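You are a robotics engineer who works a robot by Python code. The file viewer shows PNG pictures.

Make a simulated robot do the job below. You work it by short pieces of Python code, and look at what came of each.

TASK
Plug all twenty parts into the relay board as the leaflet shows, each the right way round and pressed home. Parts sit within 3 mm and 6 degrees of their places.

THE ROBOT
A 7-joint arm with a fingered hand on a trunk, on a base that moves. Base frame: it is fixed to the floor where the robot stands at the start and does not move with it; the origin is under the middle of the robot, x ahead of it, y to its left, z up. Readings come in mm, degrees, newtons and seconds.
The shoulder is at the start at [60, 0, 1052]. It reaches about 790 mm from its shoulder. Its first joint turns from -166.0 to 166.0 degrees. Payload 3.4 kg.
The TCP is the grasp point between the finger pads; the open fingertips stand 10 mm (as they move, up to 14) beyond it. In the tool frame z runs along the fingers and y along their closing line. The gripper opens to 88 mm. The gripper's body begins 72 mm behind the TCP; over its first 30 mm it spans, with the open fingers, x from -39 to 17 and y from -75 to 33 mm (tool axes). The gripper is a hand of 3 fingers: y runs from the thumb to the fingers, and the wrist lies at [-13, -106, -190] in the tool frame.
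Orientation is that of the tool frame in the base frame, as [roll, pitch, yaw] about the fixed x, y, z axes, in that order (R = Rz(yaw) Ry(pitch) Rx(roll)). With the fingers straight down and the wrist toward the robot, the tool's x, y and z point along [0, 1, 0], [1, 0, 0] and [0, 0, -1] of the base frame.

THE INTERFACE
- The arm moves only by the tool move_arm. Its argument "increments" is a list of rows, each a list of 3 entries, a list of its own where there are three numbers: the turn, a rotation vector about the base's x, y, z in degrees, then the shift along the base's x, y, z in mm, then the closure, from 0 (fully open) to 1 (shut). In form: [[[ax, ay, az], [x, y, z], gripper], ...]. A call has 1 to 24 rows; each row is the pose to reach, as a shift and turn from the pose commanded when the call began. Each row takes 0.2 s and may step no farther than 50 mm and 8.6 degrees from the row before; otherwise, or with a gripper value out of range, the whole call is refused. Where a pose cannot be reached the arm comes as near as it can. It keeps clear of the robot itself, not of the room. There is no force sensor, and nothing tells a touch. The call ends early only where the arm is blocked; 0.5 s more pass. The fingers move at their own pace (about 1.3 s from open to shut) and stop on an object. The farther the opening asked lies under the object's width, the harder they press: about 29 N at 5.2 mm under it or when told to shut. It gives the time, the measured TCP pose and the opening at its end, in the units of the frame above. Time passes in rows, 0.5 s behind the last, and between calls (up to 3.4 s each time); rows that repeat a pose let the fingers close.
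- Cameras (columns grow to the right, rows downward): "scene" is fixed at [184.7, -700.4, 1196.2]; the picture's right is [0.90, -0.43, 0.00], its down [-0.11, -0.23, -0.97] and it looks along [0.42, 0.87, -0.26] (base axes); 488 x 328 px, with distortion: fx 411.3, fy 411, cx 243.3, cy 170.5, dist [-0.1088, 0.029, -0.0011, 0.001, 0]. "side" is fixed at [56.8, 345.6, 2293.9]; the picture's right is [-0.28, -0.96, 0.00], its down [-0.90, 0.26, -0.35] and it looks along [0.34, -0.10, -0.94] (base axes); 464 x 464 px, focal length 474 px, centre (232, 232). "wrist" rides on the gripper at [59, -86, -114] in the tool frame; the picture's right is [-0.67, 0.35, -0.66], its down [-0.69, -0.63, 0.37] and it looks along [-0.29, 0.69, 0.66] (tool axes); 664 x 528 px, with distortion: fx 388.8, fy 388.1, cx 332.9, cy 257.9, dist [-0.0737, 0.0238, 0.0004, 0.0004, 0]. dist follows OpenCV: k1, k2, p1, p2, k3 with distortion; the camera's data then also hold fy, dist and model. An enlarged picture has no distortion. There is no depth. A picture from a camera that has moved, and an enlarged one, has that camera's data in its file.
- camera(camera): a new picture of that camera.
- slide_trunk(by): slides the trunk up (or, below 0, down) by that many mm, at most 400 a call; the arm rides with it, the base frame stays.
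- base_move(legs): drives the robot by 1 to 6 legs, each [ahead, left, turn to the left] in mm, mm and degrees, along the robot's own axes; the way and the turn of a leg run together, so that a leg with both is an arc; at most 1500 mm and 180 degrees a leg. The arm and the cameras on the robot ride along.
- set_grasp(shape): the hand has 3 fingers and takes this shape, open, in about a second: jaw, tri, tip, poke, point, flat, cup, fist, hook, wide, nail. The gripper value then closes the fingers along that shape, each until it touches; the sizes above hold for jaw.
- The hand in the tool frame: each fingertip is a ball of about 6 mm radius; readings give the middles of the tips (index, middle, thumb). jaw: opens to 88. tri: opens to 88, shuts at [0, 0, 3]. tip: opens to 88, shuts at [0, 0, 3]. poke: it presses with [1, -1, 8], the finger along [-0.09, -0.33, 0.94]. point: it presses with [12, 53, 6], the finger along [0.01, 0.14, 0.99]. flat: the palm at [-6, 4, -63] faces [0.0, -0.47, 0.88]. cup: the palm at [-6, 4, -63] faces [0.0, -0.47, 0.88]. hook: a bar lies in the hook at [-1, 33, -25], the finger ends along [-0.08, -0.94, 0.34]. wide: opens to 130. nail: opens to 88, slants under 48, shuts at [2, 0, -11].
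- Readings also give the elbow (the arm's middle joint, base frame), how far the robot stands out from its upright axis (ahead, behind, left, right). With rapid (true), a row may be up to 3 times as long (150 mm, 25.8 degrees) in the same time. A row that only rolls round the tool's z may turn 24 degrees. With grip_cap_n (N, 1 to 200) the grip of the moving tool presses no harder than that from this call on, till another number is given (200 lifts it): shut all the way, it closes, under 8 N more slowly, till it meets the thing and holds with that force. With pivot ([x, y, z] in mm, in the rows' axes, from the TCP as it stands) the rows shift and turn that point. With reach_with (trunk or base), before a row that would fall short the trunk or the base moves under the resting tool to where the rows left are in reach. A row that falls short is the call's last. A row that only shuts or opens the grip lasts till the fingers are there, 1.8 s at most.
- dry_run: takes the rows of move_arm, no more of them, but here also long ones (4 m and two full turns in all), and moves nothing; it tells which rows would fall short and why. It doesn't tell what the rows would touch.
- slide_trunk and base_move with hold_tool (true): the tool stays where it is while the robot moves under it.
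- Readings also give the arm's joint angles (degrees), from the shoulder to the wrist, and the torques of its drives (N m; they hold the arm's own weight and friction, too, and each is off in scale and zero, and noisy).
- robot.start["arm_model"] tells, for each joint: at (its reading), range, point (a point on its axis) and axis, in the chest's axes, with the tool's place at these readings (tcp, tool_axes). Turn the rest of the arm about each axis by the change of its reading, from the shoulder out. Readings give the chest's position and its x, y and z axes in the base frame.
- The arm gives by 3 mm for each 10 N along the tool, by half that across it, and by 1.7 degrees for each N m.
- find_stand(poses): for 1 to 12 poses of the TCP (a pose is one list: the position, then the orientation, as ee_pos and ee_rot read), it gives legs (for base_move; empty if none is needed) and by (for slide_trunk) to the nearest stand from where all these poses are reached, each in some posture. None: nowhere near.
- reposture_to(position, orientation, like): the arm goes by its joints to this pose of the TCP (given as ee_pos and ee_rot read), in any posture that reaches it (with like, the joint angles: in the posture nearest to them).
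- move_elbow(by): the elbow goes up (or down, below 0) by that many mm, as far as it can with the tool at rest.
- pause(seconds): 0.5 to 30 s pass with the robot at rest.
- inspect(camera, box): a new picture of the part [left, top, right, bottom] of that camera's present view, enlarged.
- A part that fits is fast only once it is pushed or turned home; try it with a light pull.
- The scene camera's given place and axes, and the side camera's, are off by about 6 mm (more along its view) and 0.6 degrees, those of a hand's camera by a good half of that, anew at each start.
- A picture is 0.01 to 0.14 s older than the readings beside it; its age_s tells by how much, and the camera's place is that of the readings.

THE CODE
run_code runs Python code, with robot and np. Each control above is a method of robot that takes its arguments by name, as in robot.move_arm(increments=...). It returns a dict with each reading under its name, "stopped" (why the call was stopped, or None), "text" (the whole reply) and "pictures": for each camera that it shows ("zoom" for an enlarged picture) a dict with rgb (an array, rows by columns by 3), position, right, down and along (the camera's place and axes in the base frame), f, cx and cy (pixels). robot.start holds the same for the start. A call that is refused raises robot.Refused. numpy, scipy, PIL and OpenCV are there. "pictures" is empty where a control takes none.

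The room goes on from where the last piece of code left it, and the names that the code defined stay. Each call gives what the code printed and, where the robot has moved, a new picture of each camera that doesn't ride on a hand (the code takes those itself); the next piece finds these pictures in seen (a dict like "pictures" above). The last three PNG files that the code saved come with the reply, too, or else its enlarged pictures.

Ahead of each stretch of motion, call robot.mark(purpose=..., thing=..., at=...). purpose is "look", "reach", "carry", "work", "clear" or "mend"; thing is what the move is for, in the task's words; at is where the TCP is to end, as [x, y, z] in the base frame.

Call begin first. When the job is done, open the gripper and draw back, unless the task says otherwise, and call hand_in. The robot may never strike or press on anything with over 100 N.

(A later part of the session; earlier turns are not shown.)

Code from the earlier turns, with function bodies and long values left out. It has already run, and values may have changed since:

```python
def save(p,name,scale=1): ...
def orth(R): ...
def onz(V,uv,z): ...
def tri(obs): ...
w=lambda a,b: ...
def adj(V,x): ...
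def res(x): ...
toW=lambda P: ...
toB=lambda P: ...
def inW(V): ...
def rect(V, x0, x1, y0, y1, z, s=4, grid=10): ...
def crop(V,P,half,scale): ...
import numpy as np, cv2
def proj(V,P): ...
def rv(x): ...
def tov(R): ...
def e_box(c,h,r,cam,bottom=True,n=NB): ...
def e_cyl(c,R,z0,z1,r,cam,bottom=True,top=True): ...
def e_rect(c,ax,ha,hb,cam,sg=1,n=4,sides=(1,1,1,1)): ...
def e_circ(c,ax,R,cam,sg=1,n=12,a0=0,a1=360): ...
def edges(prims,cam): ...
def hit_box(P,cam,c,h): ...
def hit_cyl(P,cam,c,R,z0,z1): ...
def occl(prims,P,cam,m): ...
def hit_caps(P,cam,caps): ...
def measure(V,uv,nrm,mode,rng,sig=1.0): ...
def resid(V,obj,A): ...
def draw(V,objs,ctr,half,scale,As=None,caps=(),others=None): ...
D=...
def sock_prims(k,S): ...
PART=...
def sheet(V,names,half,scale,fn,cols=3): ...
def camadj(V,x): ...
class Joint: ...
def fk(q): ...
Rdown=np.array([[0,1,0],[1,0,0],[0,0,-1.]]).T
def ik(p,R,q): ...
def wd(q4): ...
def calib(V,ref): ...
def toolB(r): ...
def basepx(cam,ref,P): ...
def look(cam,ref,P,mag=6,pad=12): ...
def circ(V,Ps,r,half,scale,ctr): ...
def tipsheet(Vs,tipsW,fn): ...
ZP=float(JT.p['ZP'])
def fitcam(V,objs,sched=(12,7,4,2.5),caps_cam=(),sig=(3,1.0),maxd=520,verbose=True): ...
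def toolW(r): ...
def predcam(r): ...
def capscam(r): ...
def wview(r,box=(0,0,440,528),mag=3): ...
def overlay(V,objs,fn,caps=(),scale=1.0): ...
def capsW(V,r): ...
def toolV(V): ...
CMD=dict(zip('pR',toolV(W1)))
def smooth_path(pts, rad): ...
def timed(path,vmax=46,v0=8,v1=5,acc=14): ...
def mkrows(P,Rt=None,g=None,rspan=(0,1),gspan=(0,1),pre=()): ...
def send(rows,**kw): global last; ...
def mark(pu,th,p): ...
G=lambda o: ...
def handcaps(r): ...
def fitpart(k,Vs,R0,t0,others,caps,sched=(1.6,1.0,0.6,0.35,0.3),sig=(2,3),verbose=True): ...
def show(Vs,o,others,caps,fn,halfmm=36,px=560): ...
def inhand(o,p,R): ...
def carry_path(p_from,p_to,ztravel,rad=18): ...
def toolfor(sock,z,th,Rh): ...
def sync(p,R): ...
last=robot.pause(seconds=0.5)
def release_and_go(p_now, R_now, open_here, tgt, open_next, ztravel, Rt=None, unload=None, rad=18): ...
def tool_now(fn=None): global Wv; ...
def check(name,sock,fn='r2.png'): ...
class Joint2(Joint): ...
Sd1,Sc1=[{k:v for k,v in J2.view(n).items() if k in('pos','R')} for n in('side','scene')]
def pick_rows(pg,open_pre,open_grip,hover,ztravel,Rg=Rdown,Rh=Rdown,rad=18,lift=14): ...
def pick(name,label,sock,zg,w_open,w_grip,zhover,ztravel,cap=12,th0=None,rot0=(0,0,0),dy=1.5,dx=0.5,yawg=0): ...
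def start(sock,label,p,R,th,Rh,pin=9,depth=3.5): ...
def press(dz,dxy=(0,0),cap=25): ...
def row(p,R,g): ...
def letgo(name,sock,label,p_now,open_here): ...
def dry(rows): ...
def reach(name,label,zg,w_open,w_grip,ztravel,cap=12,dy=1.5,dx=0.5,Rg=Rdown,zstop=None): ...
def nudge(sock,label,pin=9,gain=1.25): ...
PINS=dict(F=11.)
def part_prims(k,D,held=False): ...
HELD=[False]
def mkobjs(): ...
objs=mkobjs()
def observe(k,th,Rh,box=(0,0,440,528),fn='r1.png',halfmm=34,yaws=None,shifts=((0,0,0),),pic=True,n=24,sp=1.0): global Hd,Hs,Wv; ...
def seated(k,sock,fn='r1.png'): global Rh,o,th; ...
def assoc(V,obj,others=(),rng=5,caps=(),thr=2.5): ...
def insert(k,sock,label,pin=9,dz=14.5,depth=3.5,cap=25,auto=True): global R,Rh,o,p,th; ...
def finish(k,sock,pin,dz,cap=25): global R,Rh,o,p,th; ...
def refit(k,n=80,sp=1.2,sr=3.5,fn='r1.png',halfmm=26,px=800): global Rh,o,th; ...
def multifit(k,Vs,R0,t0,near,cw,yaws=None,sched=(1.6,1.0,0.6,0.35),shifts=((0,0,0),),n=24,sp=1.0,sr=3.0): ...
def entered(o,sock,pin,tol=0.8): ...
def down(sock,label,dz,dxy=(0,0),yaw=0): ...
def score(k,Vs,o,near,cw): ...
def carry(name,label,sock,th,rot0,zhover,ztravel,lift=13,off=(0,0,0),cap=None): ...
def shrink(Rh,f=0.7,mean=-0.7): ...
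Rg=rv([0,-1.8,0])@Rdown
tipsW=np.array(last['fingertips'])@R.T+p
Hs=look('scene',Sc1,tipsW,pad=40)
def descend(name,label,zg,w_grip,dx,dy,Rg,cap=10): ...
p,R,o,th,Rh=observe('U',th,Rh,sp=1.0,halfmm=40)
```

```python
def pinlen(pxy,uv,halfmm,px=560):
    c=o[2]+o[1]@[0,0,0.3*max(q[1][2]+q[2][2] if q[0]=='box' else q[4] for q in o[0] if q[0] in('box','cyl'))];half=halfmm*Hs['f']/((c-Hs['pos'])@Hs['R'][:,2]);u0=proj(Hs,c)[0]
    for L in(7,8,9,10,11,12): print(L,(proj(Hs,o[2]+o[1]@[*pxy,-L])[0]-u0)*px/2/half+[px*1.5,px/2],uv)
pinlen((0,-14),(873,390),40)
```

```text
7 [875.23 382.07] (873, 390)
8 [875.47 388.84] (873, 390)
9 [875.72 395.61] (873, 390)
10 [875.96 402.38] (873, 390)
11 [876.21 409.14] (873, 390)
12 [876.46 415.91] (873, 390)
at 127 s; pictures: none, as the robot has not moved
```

```python
print(insert('U','U2','converter',8.3,13.0))
```

```text
t=128.1 rows=6 stopped=None read [-18.52  80.09  18.9 ] [ 0.3  -0.4   1.17] read-cmd [-2.02  2.99  0.85] open 23.5 q [ 16.   0.  26. 124. -16.  20.  22.]
  tool [-16.68  77.48  19.24] [ 0.29 -0.58  1.25] vs cmd [-0.18  0.38  1.2 ] [-0.29 -0.13  0.16] q 0.72 vs read [ 1.84 -2.61  0.34]
  scores [30. 30. 29. 29. 29. 29. 29. 29.]
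  part fit n [49, 52] med=0.21 in=0.88 pos [-17.86  75.06   6.51] rot [-0.45 -0.43  0.19] sd [0.06 0.03 0.06 0.11 0.2  0.1 ]
  in hand [-2.45 -1.36 12.71] [-0.75  0.15 -1.05] change [-0.25  0.28 -0.51] [-0.16 -0.29  0.03]
  tip off [0.2 0. ] z 6.51 rot [-0.45 -0.43  0.19] OK
t=129.7 rows=5 stopped=None read [-17.95  80.44  10.6 ] [ 0.7  -0.39  1.17] read-cmd [-1.58  3.54  5.55] open 21.3 q [ 16.   1.  26. 124. -18.  18.  24.]
  tips [[4.4, 15.9, 4.0], [-8.2, 16.6, 2.4], [0.7, -18.3, 2.8]] tq [0.08, 0.25, -0.35, 0.16, -0.05, 0.88, -0.14]
  tool [-16.29  77.16  10.93] [ 0.56 -0.8   1.24] vs cmd [0.08 0.26 5.88] [-0.02 -0.35  0.15] q 0.69 vs read [ 1.66 -3.27  0.33]
  scores [36.]
  part fit n [49, 60] med=0.24 in=0.93 pos [-17.83  74.94  -0.3 ] rot [-0.16 -0.63  0.33] sd [0.06 0.03 0.05 0.11 0.2  0.12]
  in hand [-2.3  -1.74 11.19] [-0.73  0.17 -0.91] change [ 0.15 -0.38 -1.52] [0.02 0.02 0.14]
  scores [36. 36. 36. 36. 36. 36. 36. 36.]
  part fit n [49, 60] med=0.24 in=0.93 pos [-17.83  74.94  -0.3 ] rot [-0.16 -0.63  0.33] sd [0.06 0.03 0.05 0.11 0.2  0.12]
  seat off [ 0.17 -0.06  0.2 ] in hand [-2.3  -1.74 11.19]
True
at 130 s; pictures: scene, side, r1.png, r3.png
```

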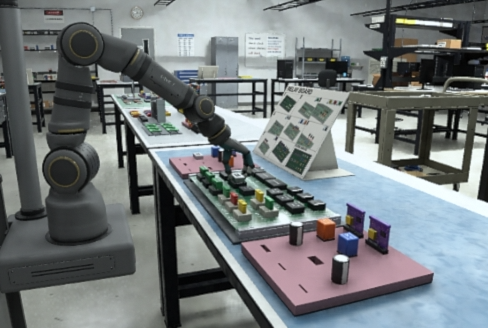

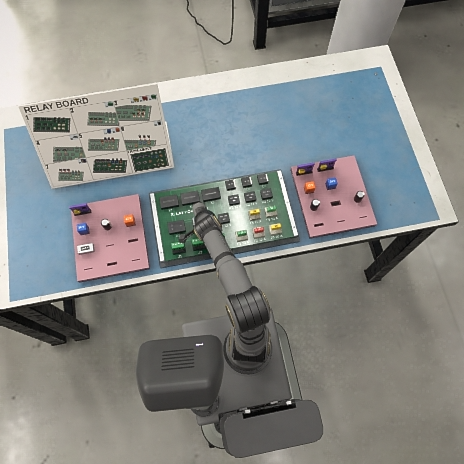

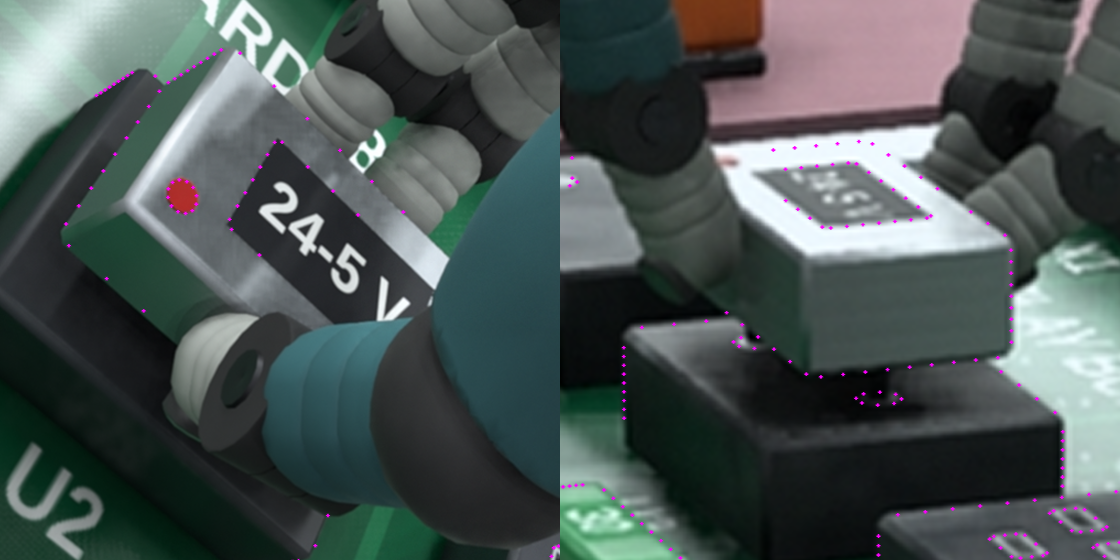

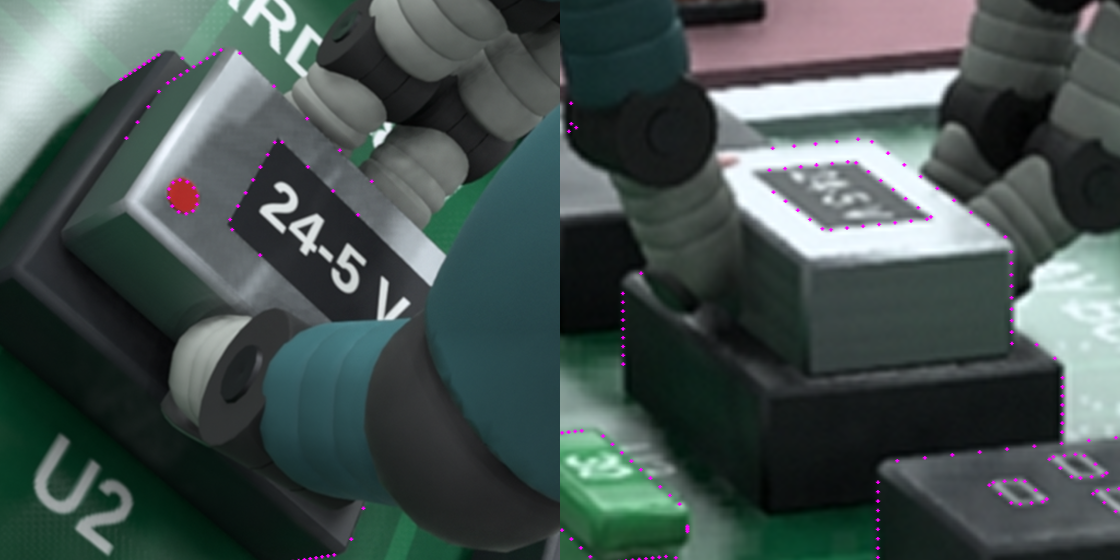

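```python
press(1.8)
p,R,o,th,Rh=observe('U',th,Rh,pic=False,n=1);seated('U','U2')
```

```text
t=130.9 rows=2 stopped=None read [-17.33  80.19   8.3 ] [ 0.71 -0.49  1.17] read-cmd [-0.96  3.29  5.05] open 21.4 q [ 16.   1.  26. 124. -18.  18.  25.]
  tips [[4.4, 15.9, 4.0], [-8.2, 16.6, 2.4], [0.7, -18.3, 2.8]] tq [-0.28, 0.65, -0.12, 0.54, -0.01, 0.98, -0.07]
  tool [-16.34  77.43  10.27] [ 0.56 -0.87  1.27] vs cmd [0.03 0.53 7.02] [-0.02 -0.42  0.18] q 0.68 vs read [ 0.99 -2.75  1.97]
  scores [39.]
  part fit n [48, 60] med=0.21 in=0.94 pos [-17.79  74.93  -0.35] rot [-0.17 -0.59  0.32] sd [0.06 0.02 0.05 0.11 0.19 0.11]
  in hand [-2.58 -1.67 10.56] [-0.73  0.29 -0.94] change [-0.28  0.07 -0.62] [-0.    0.12 -0.03]
  scores [39. 39. 39. 39. 39. 39. 39. 39.]
  part fit n [48, 60] med=0.21 in=0.94 pos [-17.79  74.93  -0.35] rot [-0.17 -0.59  0.32] sd [0.06 0.02 0.05 0.11 0.19 0.11]
  seat off [ 0.21 -0.07  0.15] in hand [-2.58 -1.67 10.56]
at 131 s; pictures: scene, side, r1.png
```

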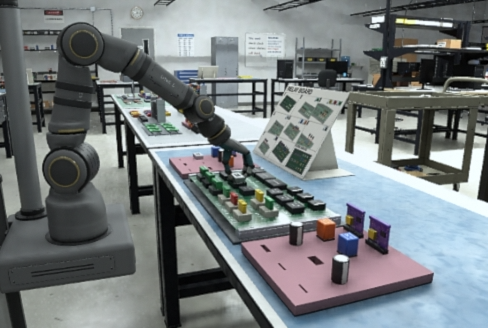

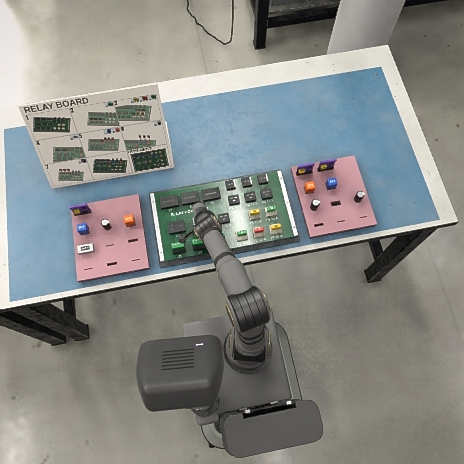

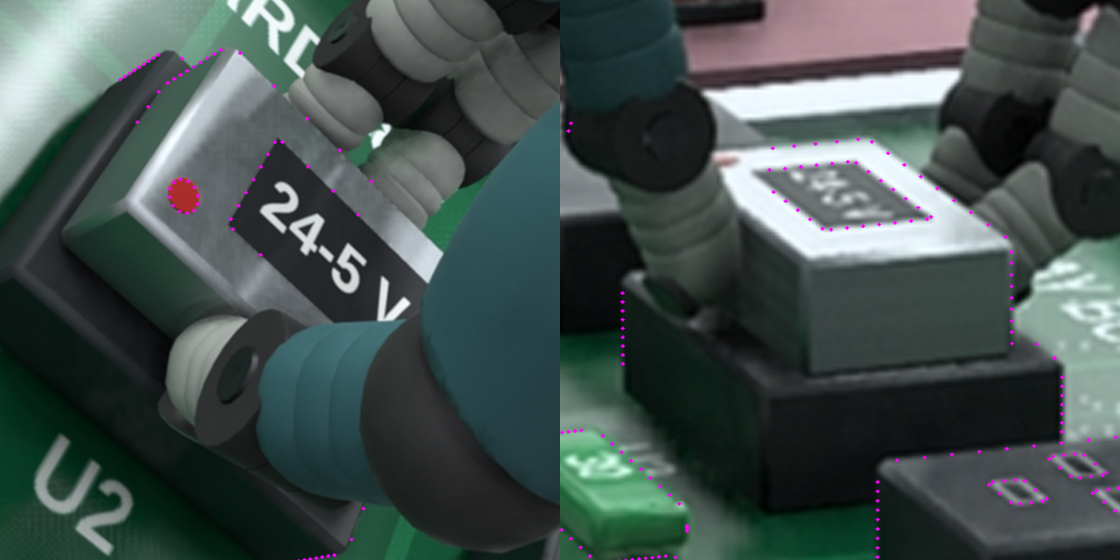

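```python
letgo('U_R','U2','converter',p,35)
reach('U_L','converter for U1',14,36,17,46,dy=0,dx=-0.6,cap=10,Rg=rv([0,-1.2,0])@Rdown,zstop=13)
p,R=tool_now('r1.png')
tipsW=np.array(last['fingertips'])@R.T+p;print(tipsW)
check('U_R','U2')
```

```text
t=132.4 rows=3 stopped=None read [-17.77  80.65   8.5 ] [ 0.5  -0.1   1.07] read-cmd [-1.43  3.22 -1.47] open 35.2 q [ 16.   1.  26. 124. -17.  19.  24.]
t=136.3 rows=13 stopped=None read [-33.98 452.42  13.4 ] [-0.1  -0.8   0.07] read-cmd [-0.88  2.42  0.4 ] open 36.0 q [-38.  49.  34.  60. -64.  67.  80.]
  tips [[4.7, 23.8, 2.6], [-10.1, 23.0, 3.3], [-0.4, -24.5, 1.5]]
  cam fit n=223 med=0.33 in=0.86 shift [ 1.1   0.18 -1.69  0.19  0.1  -0.09] sd [0.05 0.14 0.22]
  tool [-31.61 449.7   12.62] [-0.16 -0.97  0.22] vs cmd [ 1.49 -0.3  -0.38] [-0.16  0.23  0.22]
[[ -7.79 454.48  10.41]
 [ -8.52 439.68   9.74]
 [-56.08 449.2   10.71]]
  part fit n [87, 94] med=0.29 in=0.88 pos [-17.92  75.    -0.38] rot [ 0.11 -0.01  0.36] sd [0.06 0.06 0.05 0.15 0.32 0.18]
  U_R in U2: off [ 0.08  0.   -0.14] [ 0.11 -0.01  0.36]
at 136 s; pictures: scene, side, r1.png, r2.png
```

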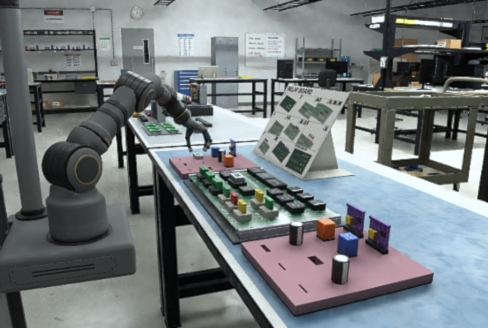

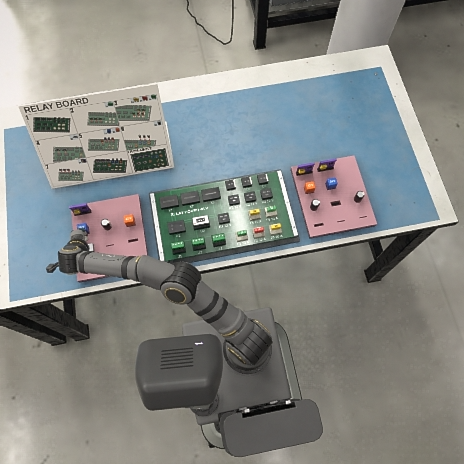

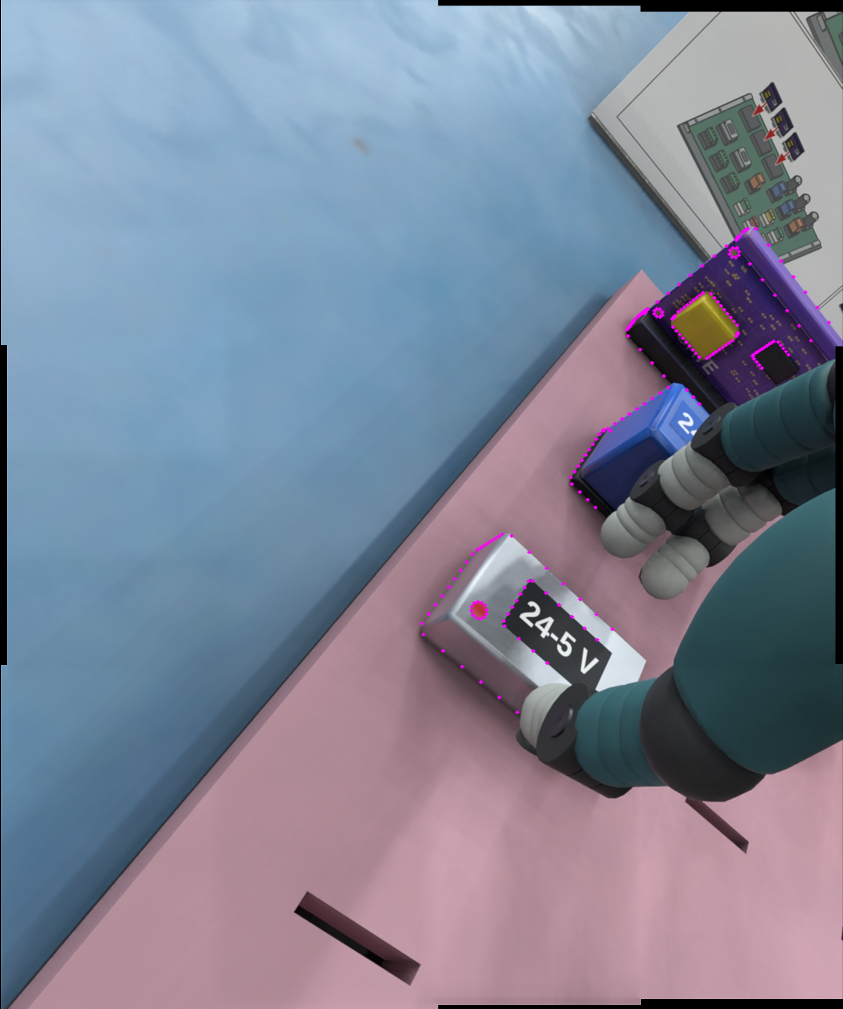

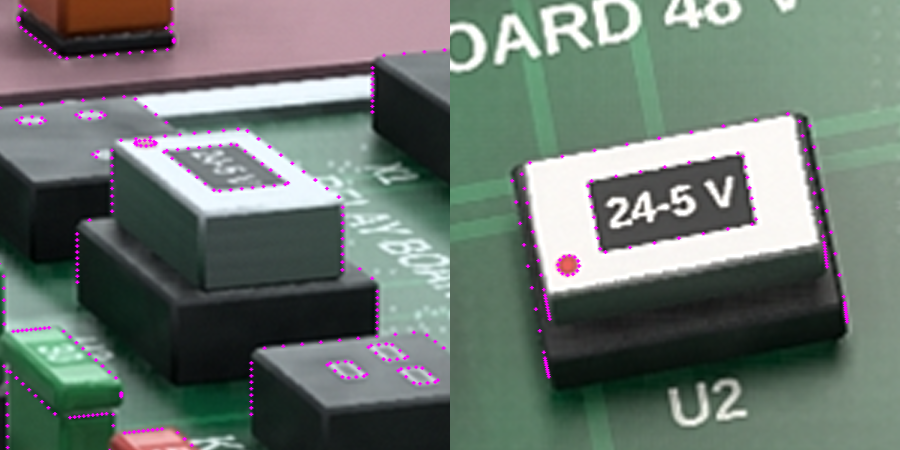

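```python
sync(p,R);descend('U_L','converter for U1',14.2,18,-0.4,1.0,R,cap=10)
th,Rh=carry('U_L','converter','U1',(-1.6,-1.3,13.5),(-0.5,0.3,-0.8),13,44,off=(0,0.5,0),cap=8)
p,R,o,th,Rh=observe('U',th,Rh,sp=1.0,halfmm=40)
```

```text
t=138.5 rows=5 stopped=None read [-34.51 452.78  -6.1 ] [-0.2  -0.8   0.07] read-cmd [-1.61  1.78  0.03] open 24.1 q [-38.  51.  35.  62. -67.  65.  83.]
  tips [[4.5, 16.9, 2.8], [-9.4, 16.9, 3.8], [0.2, -18.1, 2.2]]
t=142.4 rows=13 stopped=None read [-18.74 160.46  25.7 ] [ 0.5  -0.2   0.37] read-cmd [-1.95  3.46 -0.82] open 20.7 q [ 11.   5.  36. 118. -37.  28.  52.]
  tips [[4.5, 16.9, 2.8], [-10.2, 16.9, 3.1], [-0.3, -18.8, 2.5]]
  tool [-17.14 157.15  26.61] [ 0.53 -0.64  0.46] vs cmd [-0.35  0.15  0.09] [ 0.03 -0.34 -0.34] q 0.84 vs read [ 1.6  -3.31  0.91]
  scores [34. 34. 34. 34. 34. 34. 34. 34.]
  part fit n [52, 60] med=0.27 in=0.84 pos [-18.27 157.07  12.59] rot [-0.36  0.22 -0.77] sd [0.06 0.03 0.06 0.11 0.2  0.12]
  in hand [-0.2  -1.28 14.01] [-0.89  0.86 -1.23] change [1.4  0.02 0.51] [-0.39  0.56 -0.43]
at 142 s; pictures: scene, side, r1.png
```

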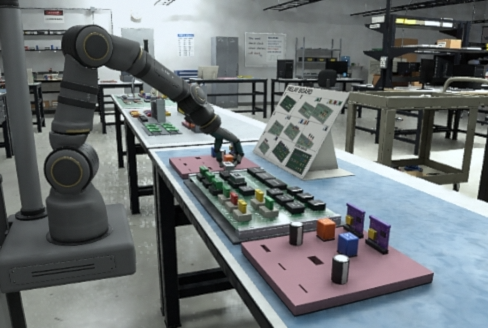

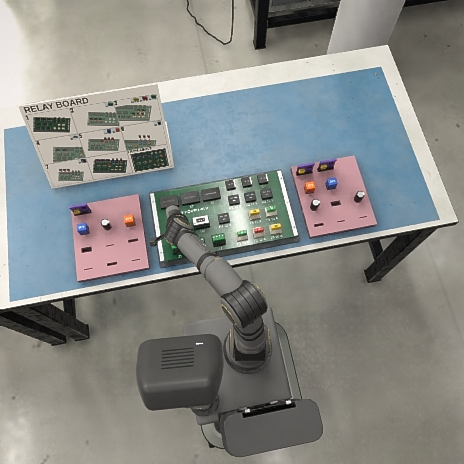

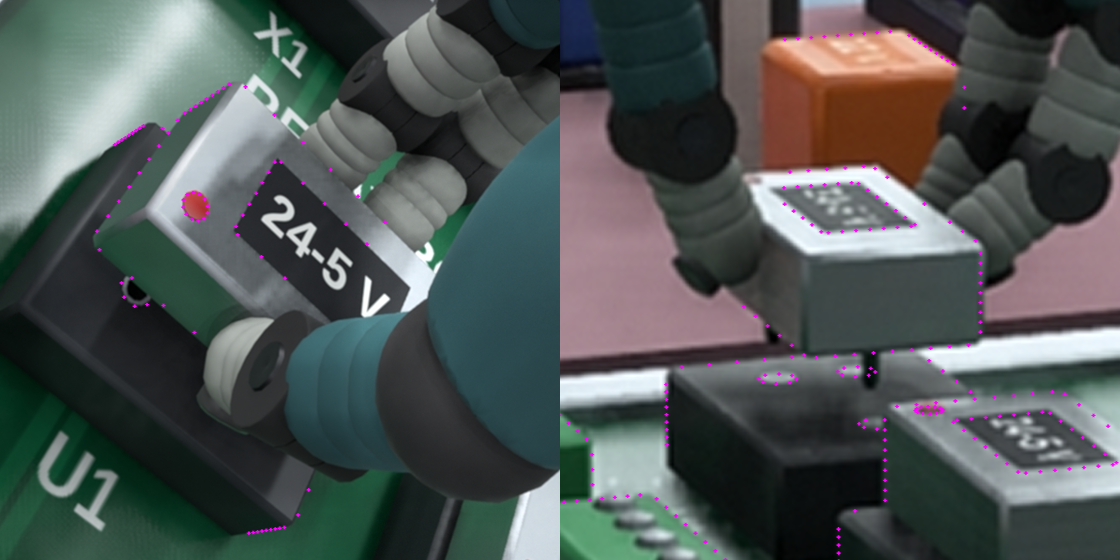

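```python
print(insert('U','U1','converter',8.3,13.7))
```

```text
t=144.1 rows=6 stopped=None read [-18.66 157.15  20.2 ] [ 0.91 -0.69  1.26] read-cmd [-1.74  2.14  1.37] open 20.6 q [ 11.   5.  36. 119. -38.  26.  52.]
  tool [-17.41 155.04  20.14] [ 0.95 -0.96  1.39] vs cmd [-0.48  0.03  1.31] [ 0.06 -0.1   0.16] q 0.80 vs read [ 1.25 -2.11 -0.06]
  scores [32. 32. 32. 32. 32. 32. 32. 32.]
  part fit n [50, 61] med=0.26 in=0.86 pos [-18.1  154.95   6.57] rot [ 0.34 -0.91  0.23] sd [0.06 0.02 0.06 0.11 0.19 0.12]
  in hand [-0.3  -0.92 13.55] [-0.62  0.05 -1.16] change [-0.09  0.37 -0.46] [ 0.26 -0.82  0.07]
  tip off [ 0.03 -0.  ] z 6.57 rot [ 0.34 -0.91  0.23] OK
t=145.6 rows=5 stopped=None read [-17.51 157.75  10.9 ] [ 1.01 -0.99  1.16] read-cmd [-0.9   2.69  5.77] open 21.4 q [ 10.   6.  35. 120. -42.  25.  56.]
  tips [[4.4, 15.6, 3.2], [-8.9, 17.3, 3.5], [0.2, -17.0, 2.1]] tq [-0.31, -0.31, 0.65, 1.36, 0.36, 0.67, -0.21]
  tool [-17.19 155.    11.4 ] [ 1.03 -1.26  1.3 ] vs cmd [-0.58 -0.07  6.27] [ 0.14 -0.39  0.07] q 0.75 vs read [ 0.32 -2.75  0.5 ]
  scores [33.]
  part fit n [53, 49] med=0.16 in=0.85 pos [-18.04 154.98  -0.33] rot [-0.19 -0.51  0.17] sd [0.07 0.03 0.06 0.11 0.19 0.12]
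  in hand [-0.21 -1.11 11.7 ] [-1.22  0.75 -1.13] change [ 0.09 -0.19 -1.84] [-0.59  0.71  0.03]
  scores [33. 33. 33. 33. 33. 33. 33. 33.]
  part fit n [53, 49] med=0.16 in=0.85 pos [-18.04 154.98  -0.33] rot [-0.19 -0.51  0.17] sd [0.07 0.03 0.06 0.11 0.19 0.12]
  seat off [-0.04 -0.02  0.17] in hand [-0.21 -1.11 11.7 ]
True
at 146 s; pictures: scene, side, r1.png, r3.png
```

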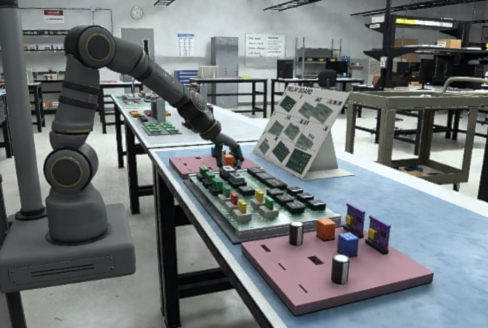

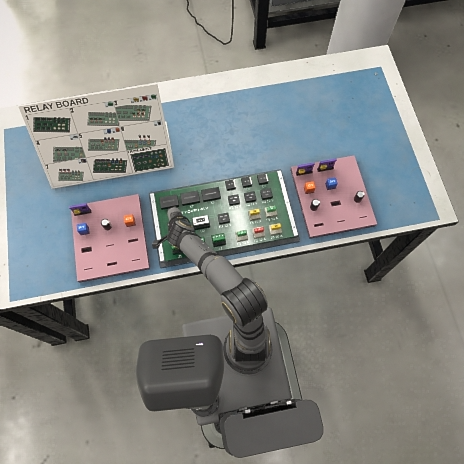

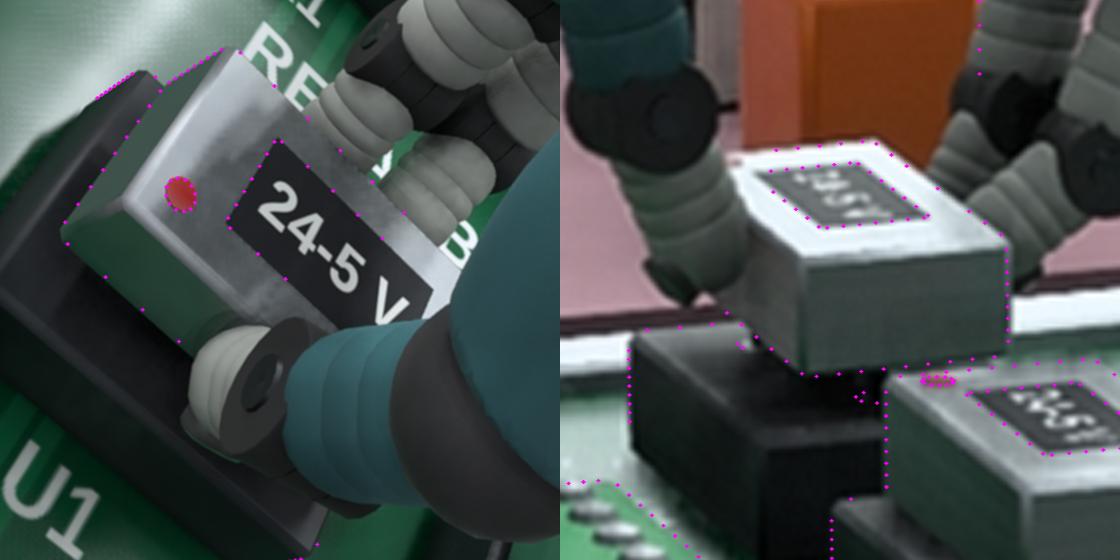

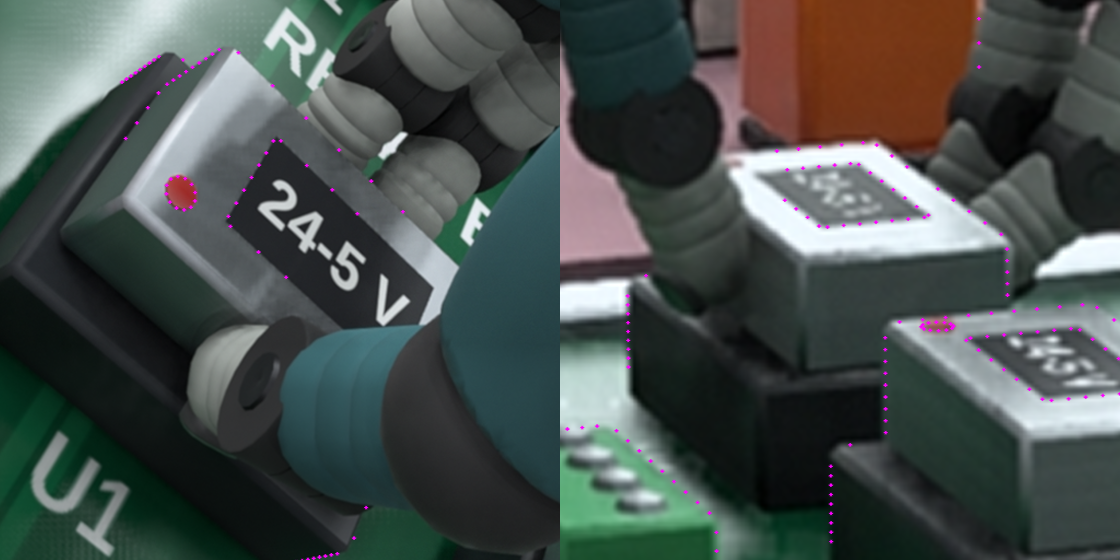

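```python
letgo('U_L','U1','converter',p,35)
reach('K12L','12 V relay for K1',29,39,18,46,dy=1.0,dx=-0.2,cap=10,Rg=rv([0,-0.8,0])@Rdown)
check('U_L','U1')
assert last['opening']>19
th,Rh=carry('K12L','12 V relay','K1',(-1.2,-1.3,28),(-0.5,0.8,-0.8),15.5,64,lift=14,off=(0,0.5,0),cap=8)
p,R,o,th,Rh=observe('K',th,Rh,sp=1.0,halfmm=42)
```

```text
t=147.2 rows=3 stopped=None read [-20.39 158.51  10.4 ] [ 0.9  -0.39  1.27] read-cmd [-3.2   3.51 -0.7 ] open 34.9 q [ 10.   6.  35. 120. -40.  25.  55.]
t=150.9 rows=10 stopped=None read [ 30.65 305.17   6.9 ] [ 0.   -0.7   0.27] read-cmd [-1.65  4.17 -1.77] open 19.6 q [-13.  34.  35.  86. -60.  48.  74.]
  tips [[4.8, 14.6, 4.0], [-9.9, 15.0, 3.8], [0.3, -19.2, 3.0]]
  part fit n [79, 93] med=0.26 in=0.84 pos [-18.06 155.12  -0.31] rot [0.26 0.22 0.39] sd [0.06 0.07 0.06 0.18 0.34 0.19]
  U_L in U1: off [-0.06  0.12 -0.07] [0.26 0.22 0.39]
t=153.9 rows=13 stopped=None read [-20.71   3.22  45.1 ] [ 0.4  -0.5   0.97] read-cmd [-3.6   1.75  1.58] open 20.3 q [ 26.  -4.  21. 123.  12.  24. -15.]
  tips [[5.4, 15.1, 3.0], [-10.5, 14.9, 2.9], [0.3, -19.3, 1.5]]
  tool [-19.1    1.05  44.99] [ 0.47 -0.77  1.04] vs cmd [-2.   -0.42  1.47] [-0.03  0.03  0.24] q 0.76 vs read [ 1.6  -2.18 -0.11]
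  scores [21. 21. 21. 21. 21. 21. 21. 21.]
  part fit n [35, 55] med=0.24 in=0.78 pos [-20.6   -0.58  17.22] rot [-0.48 -2.77  0.48] sd [0.06 0.04 0.06 0.14 0.18 0.16]
  in hand [-1.82 -1.9  27.73] [-0.97 -2.   -0.54] change [-0.62 -0.6  -0.27] [-0.48 -2.79  0.27]
at 154 s; pictures: scene, side, r2.png, r1.png
```

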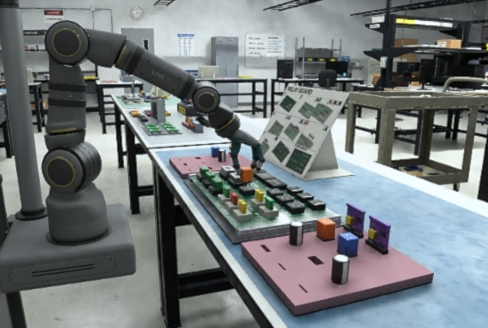

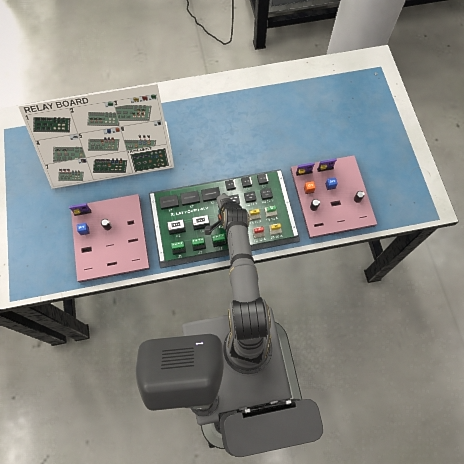

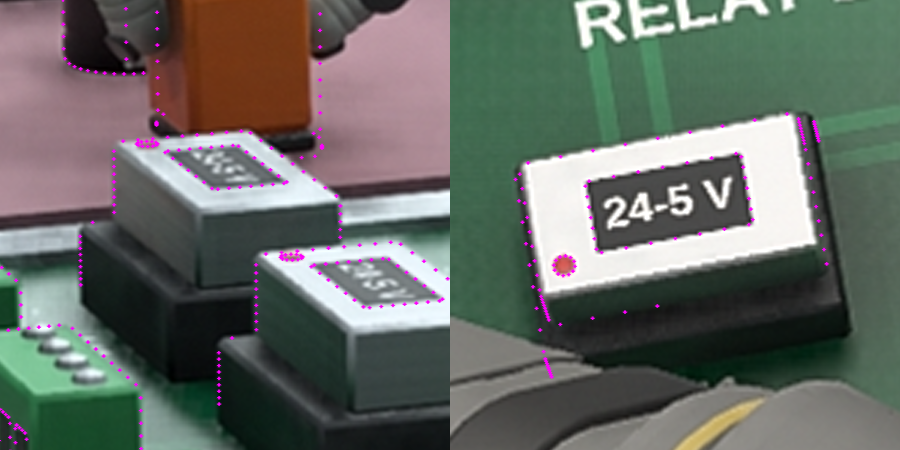

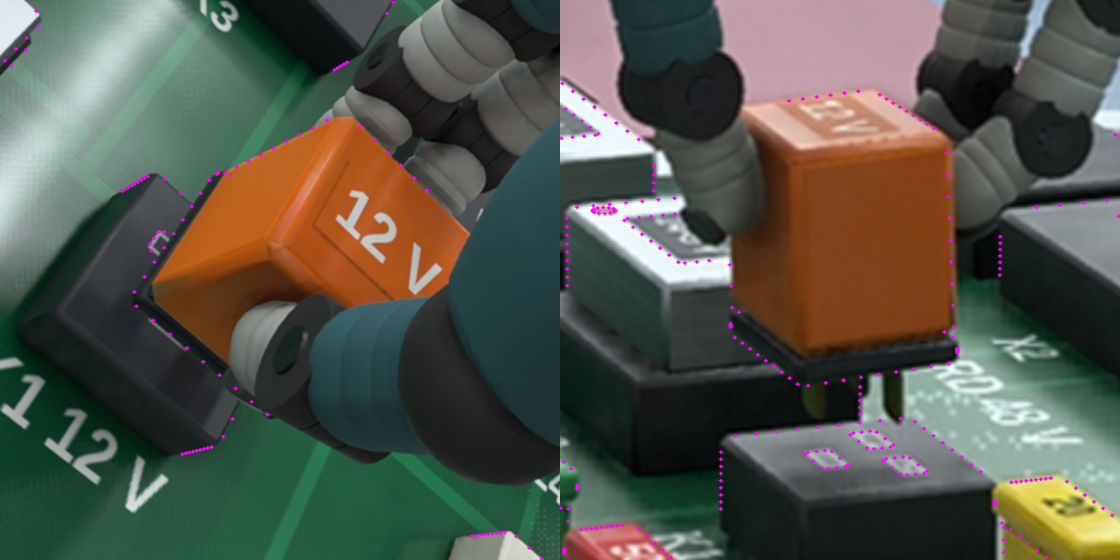

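```python
pinlen((5,-9.5),(897,421),42);pinlen((-5,-2.5),(819,420),42)
PINS['K']=10.
_pp3=part_prims
def part_prims(k,D):
    pr=_pp3(k,D)
    if HELD[0] and k=='K': pr=pr+[('box',(x,y,-PINS['K']/2+0.5),(0.6,3.0,PINS['K']/2+0.5),0.3) for x,y in((5,7),(5,-7),(-5,0))]
    return pr
show([Wv,Hs],(part_prims('K',D),o[1],o[2]),list(objs.values()),capsW(Wv,last),'r1.png',36,850)
```

```text
7 [899.1  405.56] (897, 421)
8 [899.37 411.93] (897, 421)
9 [899.64 418.29] (897, 421)
10 [899.9  424.65] (897, 421)
11 [900.17 431.01] (897, 421)
12 [900.44 437.36] (897, 421)
7 [820.03 402.89] (819, 420)
8 [820.32 409.24] (819, 420)
9 [820.6  415.59] (819, 420)
10 [820.89 421.93] (819, 420)
11 [821.18 428.27] (819, 420)
12 [821.46 434.6 ] (819, 420)
at 154 s; pictures: r1.png
```

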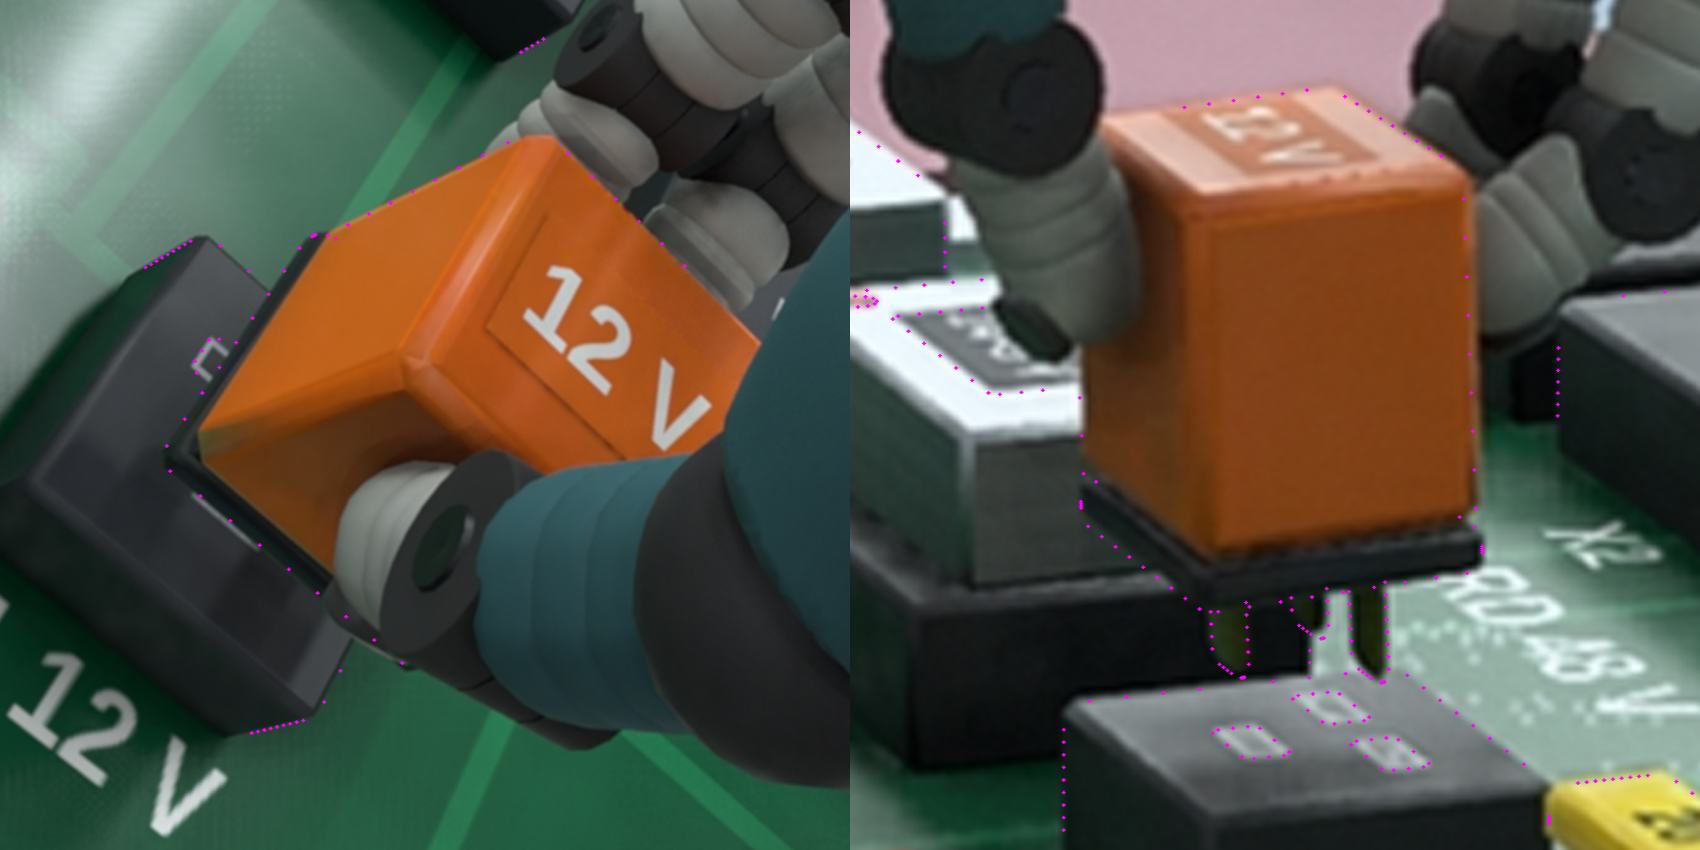

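```python
refit('K',n=20,sp=0.6,sr=1.5,fn='r2.png',halfmm=36,px=600)
print(insert('K','K1','12 V relay',10,15.3))
```

```text
scores [32. 32. 32. 32. 32. 32. 32. 32.]
  part fit n [35, 107] med=0.32 in=0.77 pos [-20.63  -0.54  17.33] rot [-0.47 -2.93  0.52] sd [0.06 0.04 0.05 0.13 0.14 0.16]
  in hand [-1.79 -1.93 27.62] [-0.96 -2.15 -0.5 ]
t=155.4 rows=6 stopped=None read [-15.74   5.05  34.  ] [1.   2.3  0.19] read-cmd [-0.7   3.71 -0.06] open 20.9 q [ 26.  -1.  22. 120.   8.  26. -10.]
  tool [-14.71   1.55  35.03] [0.96 2.06 0.37] vs cmd [0.34 0.2  0.97] [-0.01 -0.09 -0.13] q 0.72 vs read [ 1.04 -3.51  1.03]
  scores [35. 35. 34. 34. 34. 34. 34. 34.]
  part fit n [35, 81] med=0.23 in=0.91 pos [-17.8   -0.32   7.99] rot [-0.55  0.21 -0.02] sd [0.05 0.05 0.06 0.15 0.14 0.2 ]
  in hand [-2.3  -2.14 27.1 ] [-1.51 -1.85 -0.4 ] change [-0.52 -0.2  -0.53] [-0.55  0.3   0.09]
  tip off [ 0.16 -0.42] z 7.99 rot [-0.55  0.21 -0.02] OK
t=157.0 rows=5 stopped=None read [-15.44   5.08  22.2 ] [0.79 2.1  0.28] read-cmd [-0.23  3.97  3.44] open 19.0 q [ 26.   1.  22. 122.   7.  23.  -9.]
  tips [[4.8, 14.0, 3.6], [-9.5, 15.0, 2.9], [-0.1, -17.9, 1.8]] tq [0.87, -0.79, -1.17, -0.16, -0.22, 0.61, -0.23]
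  tool [-14.48   2.42  22.6 ] [0.88 1.84 0.39] vs cmd [0.73 1.32 3.84] [-0.08 -0.32 -0.12] q 0.73 vs read [ 0.96 -2.65  0.4 ]
  scores [1.]
  part fit n [12, 19] med=0.25 in=0.81 pos [-18.05   0.23  -5.  ] rot [-2.06  2.6  -0.25] sd [0.11 0.06 0.13 0.37 0.64 0.8 ]
  in hand [-2.6  -2.7  27.66] [-2.93  0.77 -0.69] change [-0.3  -0.56  0.56] [-1.41  2.63 -0.35]
  scores [16. 16. 16. 16. 16. 16. 16. 16.]
  part fit n [31, 47] med=0.31 in=0.90 pos [-18.     0.25   1.59] rot [-2.66  2.45  0.75] sd [0.06 0.05 0.07 0.14 0.21 0.25]
  seat off [0.   0.25 2.09] in hand [-2.48 -2.86 21.07]
False
at 157 s; pictures: scene, side, r2.png, r1.png, r3.png
```

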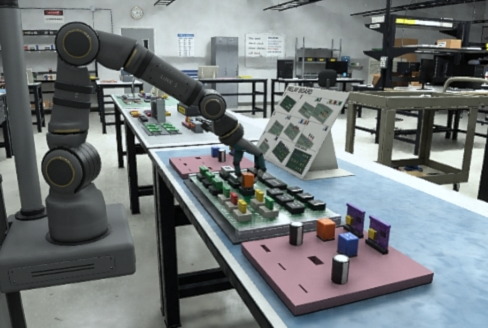

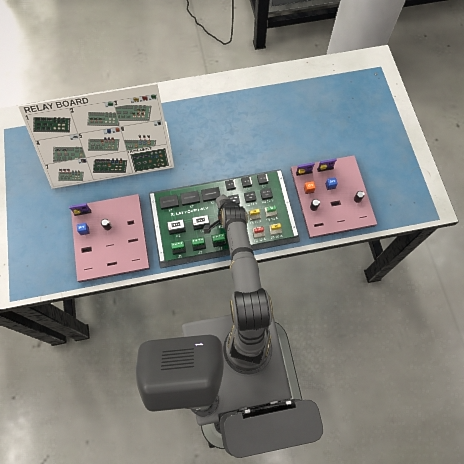

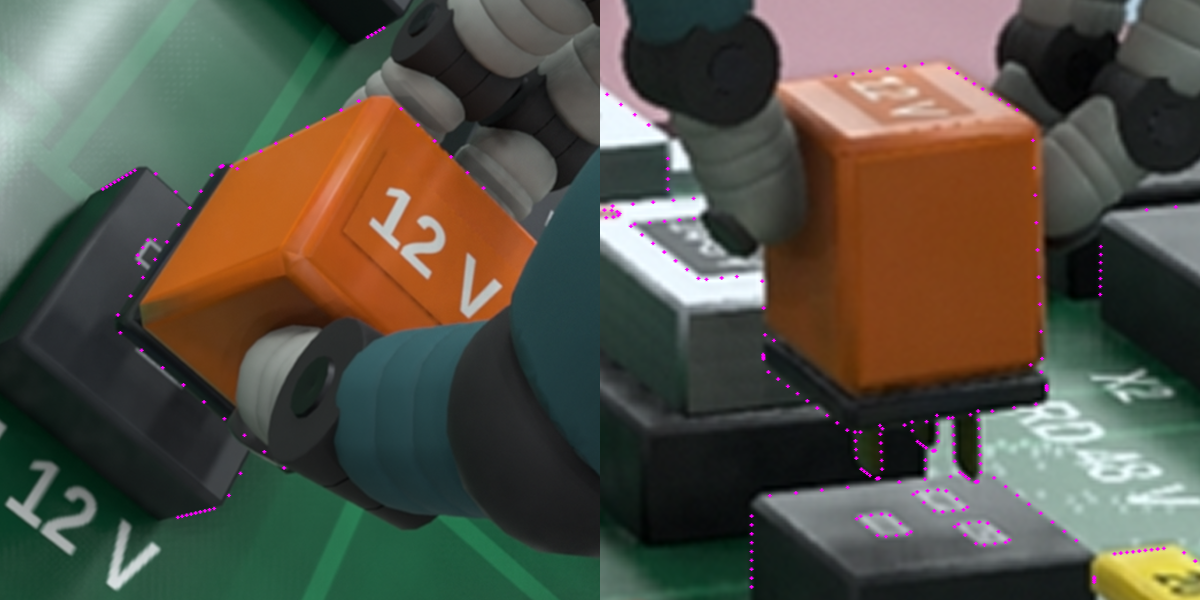

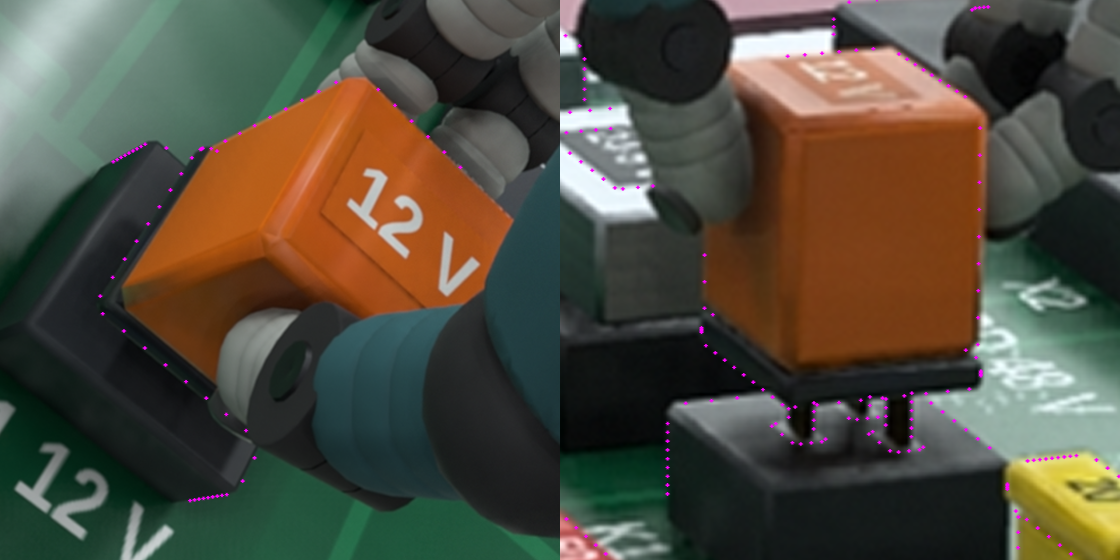

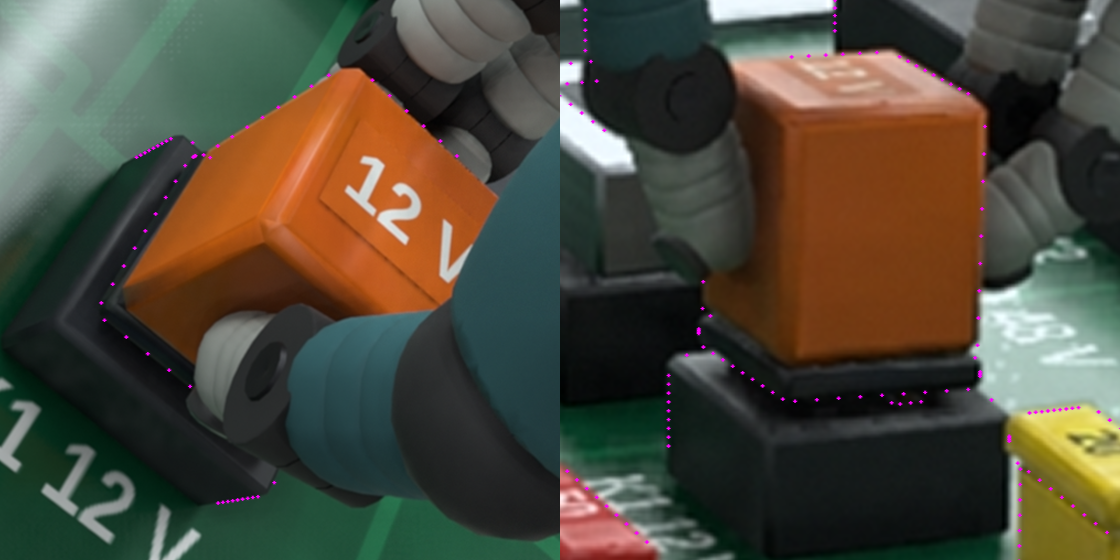

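```python
def press(dz,dxy=(0,0),cap=25,w=None):
    n=max(2,int(np.ceil(dz/3.2)));f=np.linspace(0,1,n+1)[1:];f=f**1.15
    P=CMD['p']+np.stack([dxy[0]*np.minimum(1,2*f),dxy[1]*np.minimum(1,2*f),-dz*f],1)
    rows=mkrows(P) if w is None else mkrows(P,pre=[G(w)],g=G(w))
    r=send(rows,grip_cap_n=cap);print('  tips',r['fingertips'],'tq',r['joint torques']);return r
press(6.5,(-0.8,-1.0),w=10)
p,R,o,th,Rh=observe('K',th,Rh,pic=False,n=1);seated('K','K1')
```

```text
t=158.4 rows=4 stopped=None read [-16.26   4.01  18.5 ] [0.89 1.8  0.48] read-cmd [-0.24  3.9   6.24] open 17.6 q [ 26.   1.  22. 122.   8.  22. -10.]
  tips [[0.1, 12.2, 4.0], [-9.3, 14.2, 3.1], [-0.9, -18.6, 2.3]] tq [1.28, 2.23, -2.14, 2.45, -0.52, 1.63, -0.19]
  tool [-14.91   2.07  19.46] [0.95 1.54 0.44] vs cmd [1.1  1.97 7.2 ] [-0.01 -0.62 -0.06] q 0.74 vs read [ 1.34 -1.93  0.96]
  scores [21.]
  part fit n [27, 54] med=0.28 in=0.86 pos [-18.01  -0.01  -0.47] rot [-0.61  0.    0.08] sd [0.06 0.05 0.06 0.14 0.22 0.28]
  in hand [-2.39 -2.58 19.97] [-1.56 -1.53 -0.37] change [ 0.09  0.28 -1.1 ] [ 1.98 -2.18 -0.61]
  scores [22. 22. 22. 22. 22. 22. 22. 22.]
  part fit n [27, 54] med=0.28 in=0.85 pos [-18.01  -0.01  -0.47] rot [-0.61  0.    0.09] sd [0.06 0.05 0.06 0.14 0.22 0.28]
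  seat off [-0.01 -0.01  0.03] in hand [-2.39 -2.58 19.97]
at 158 s; pictures: scene, side, r1.png
```

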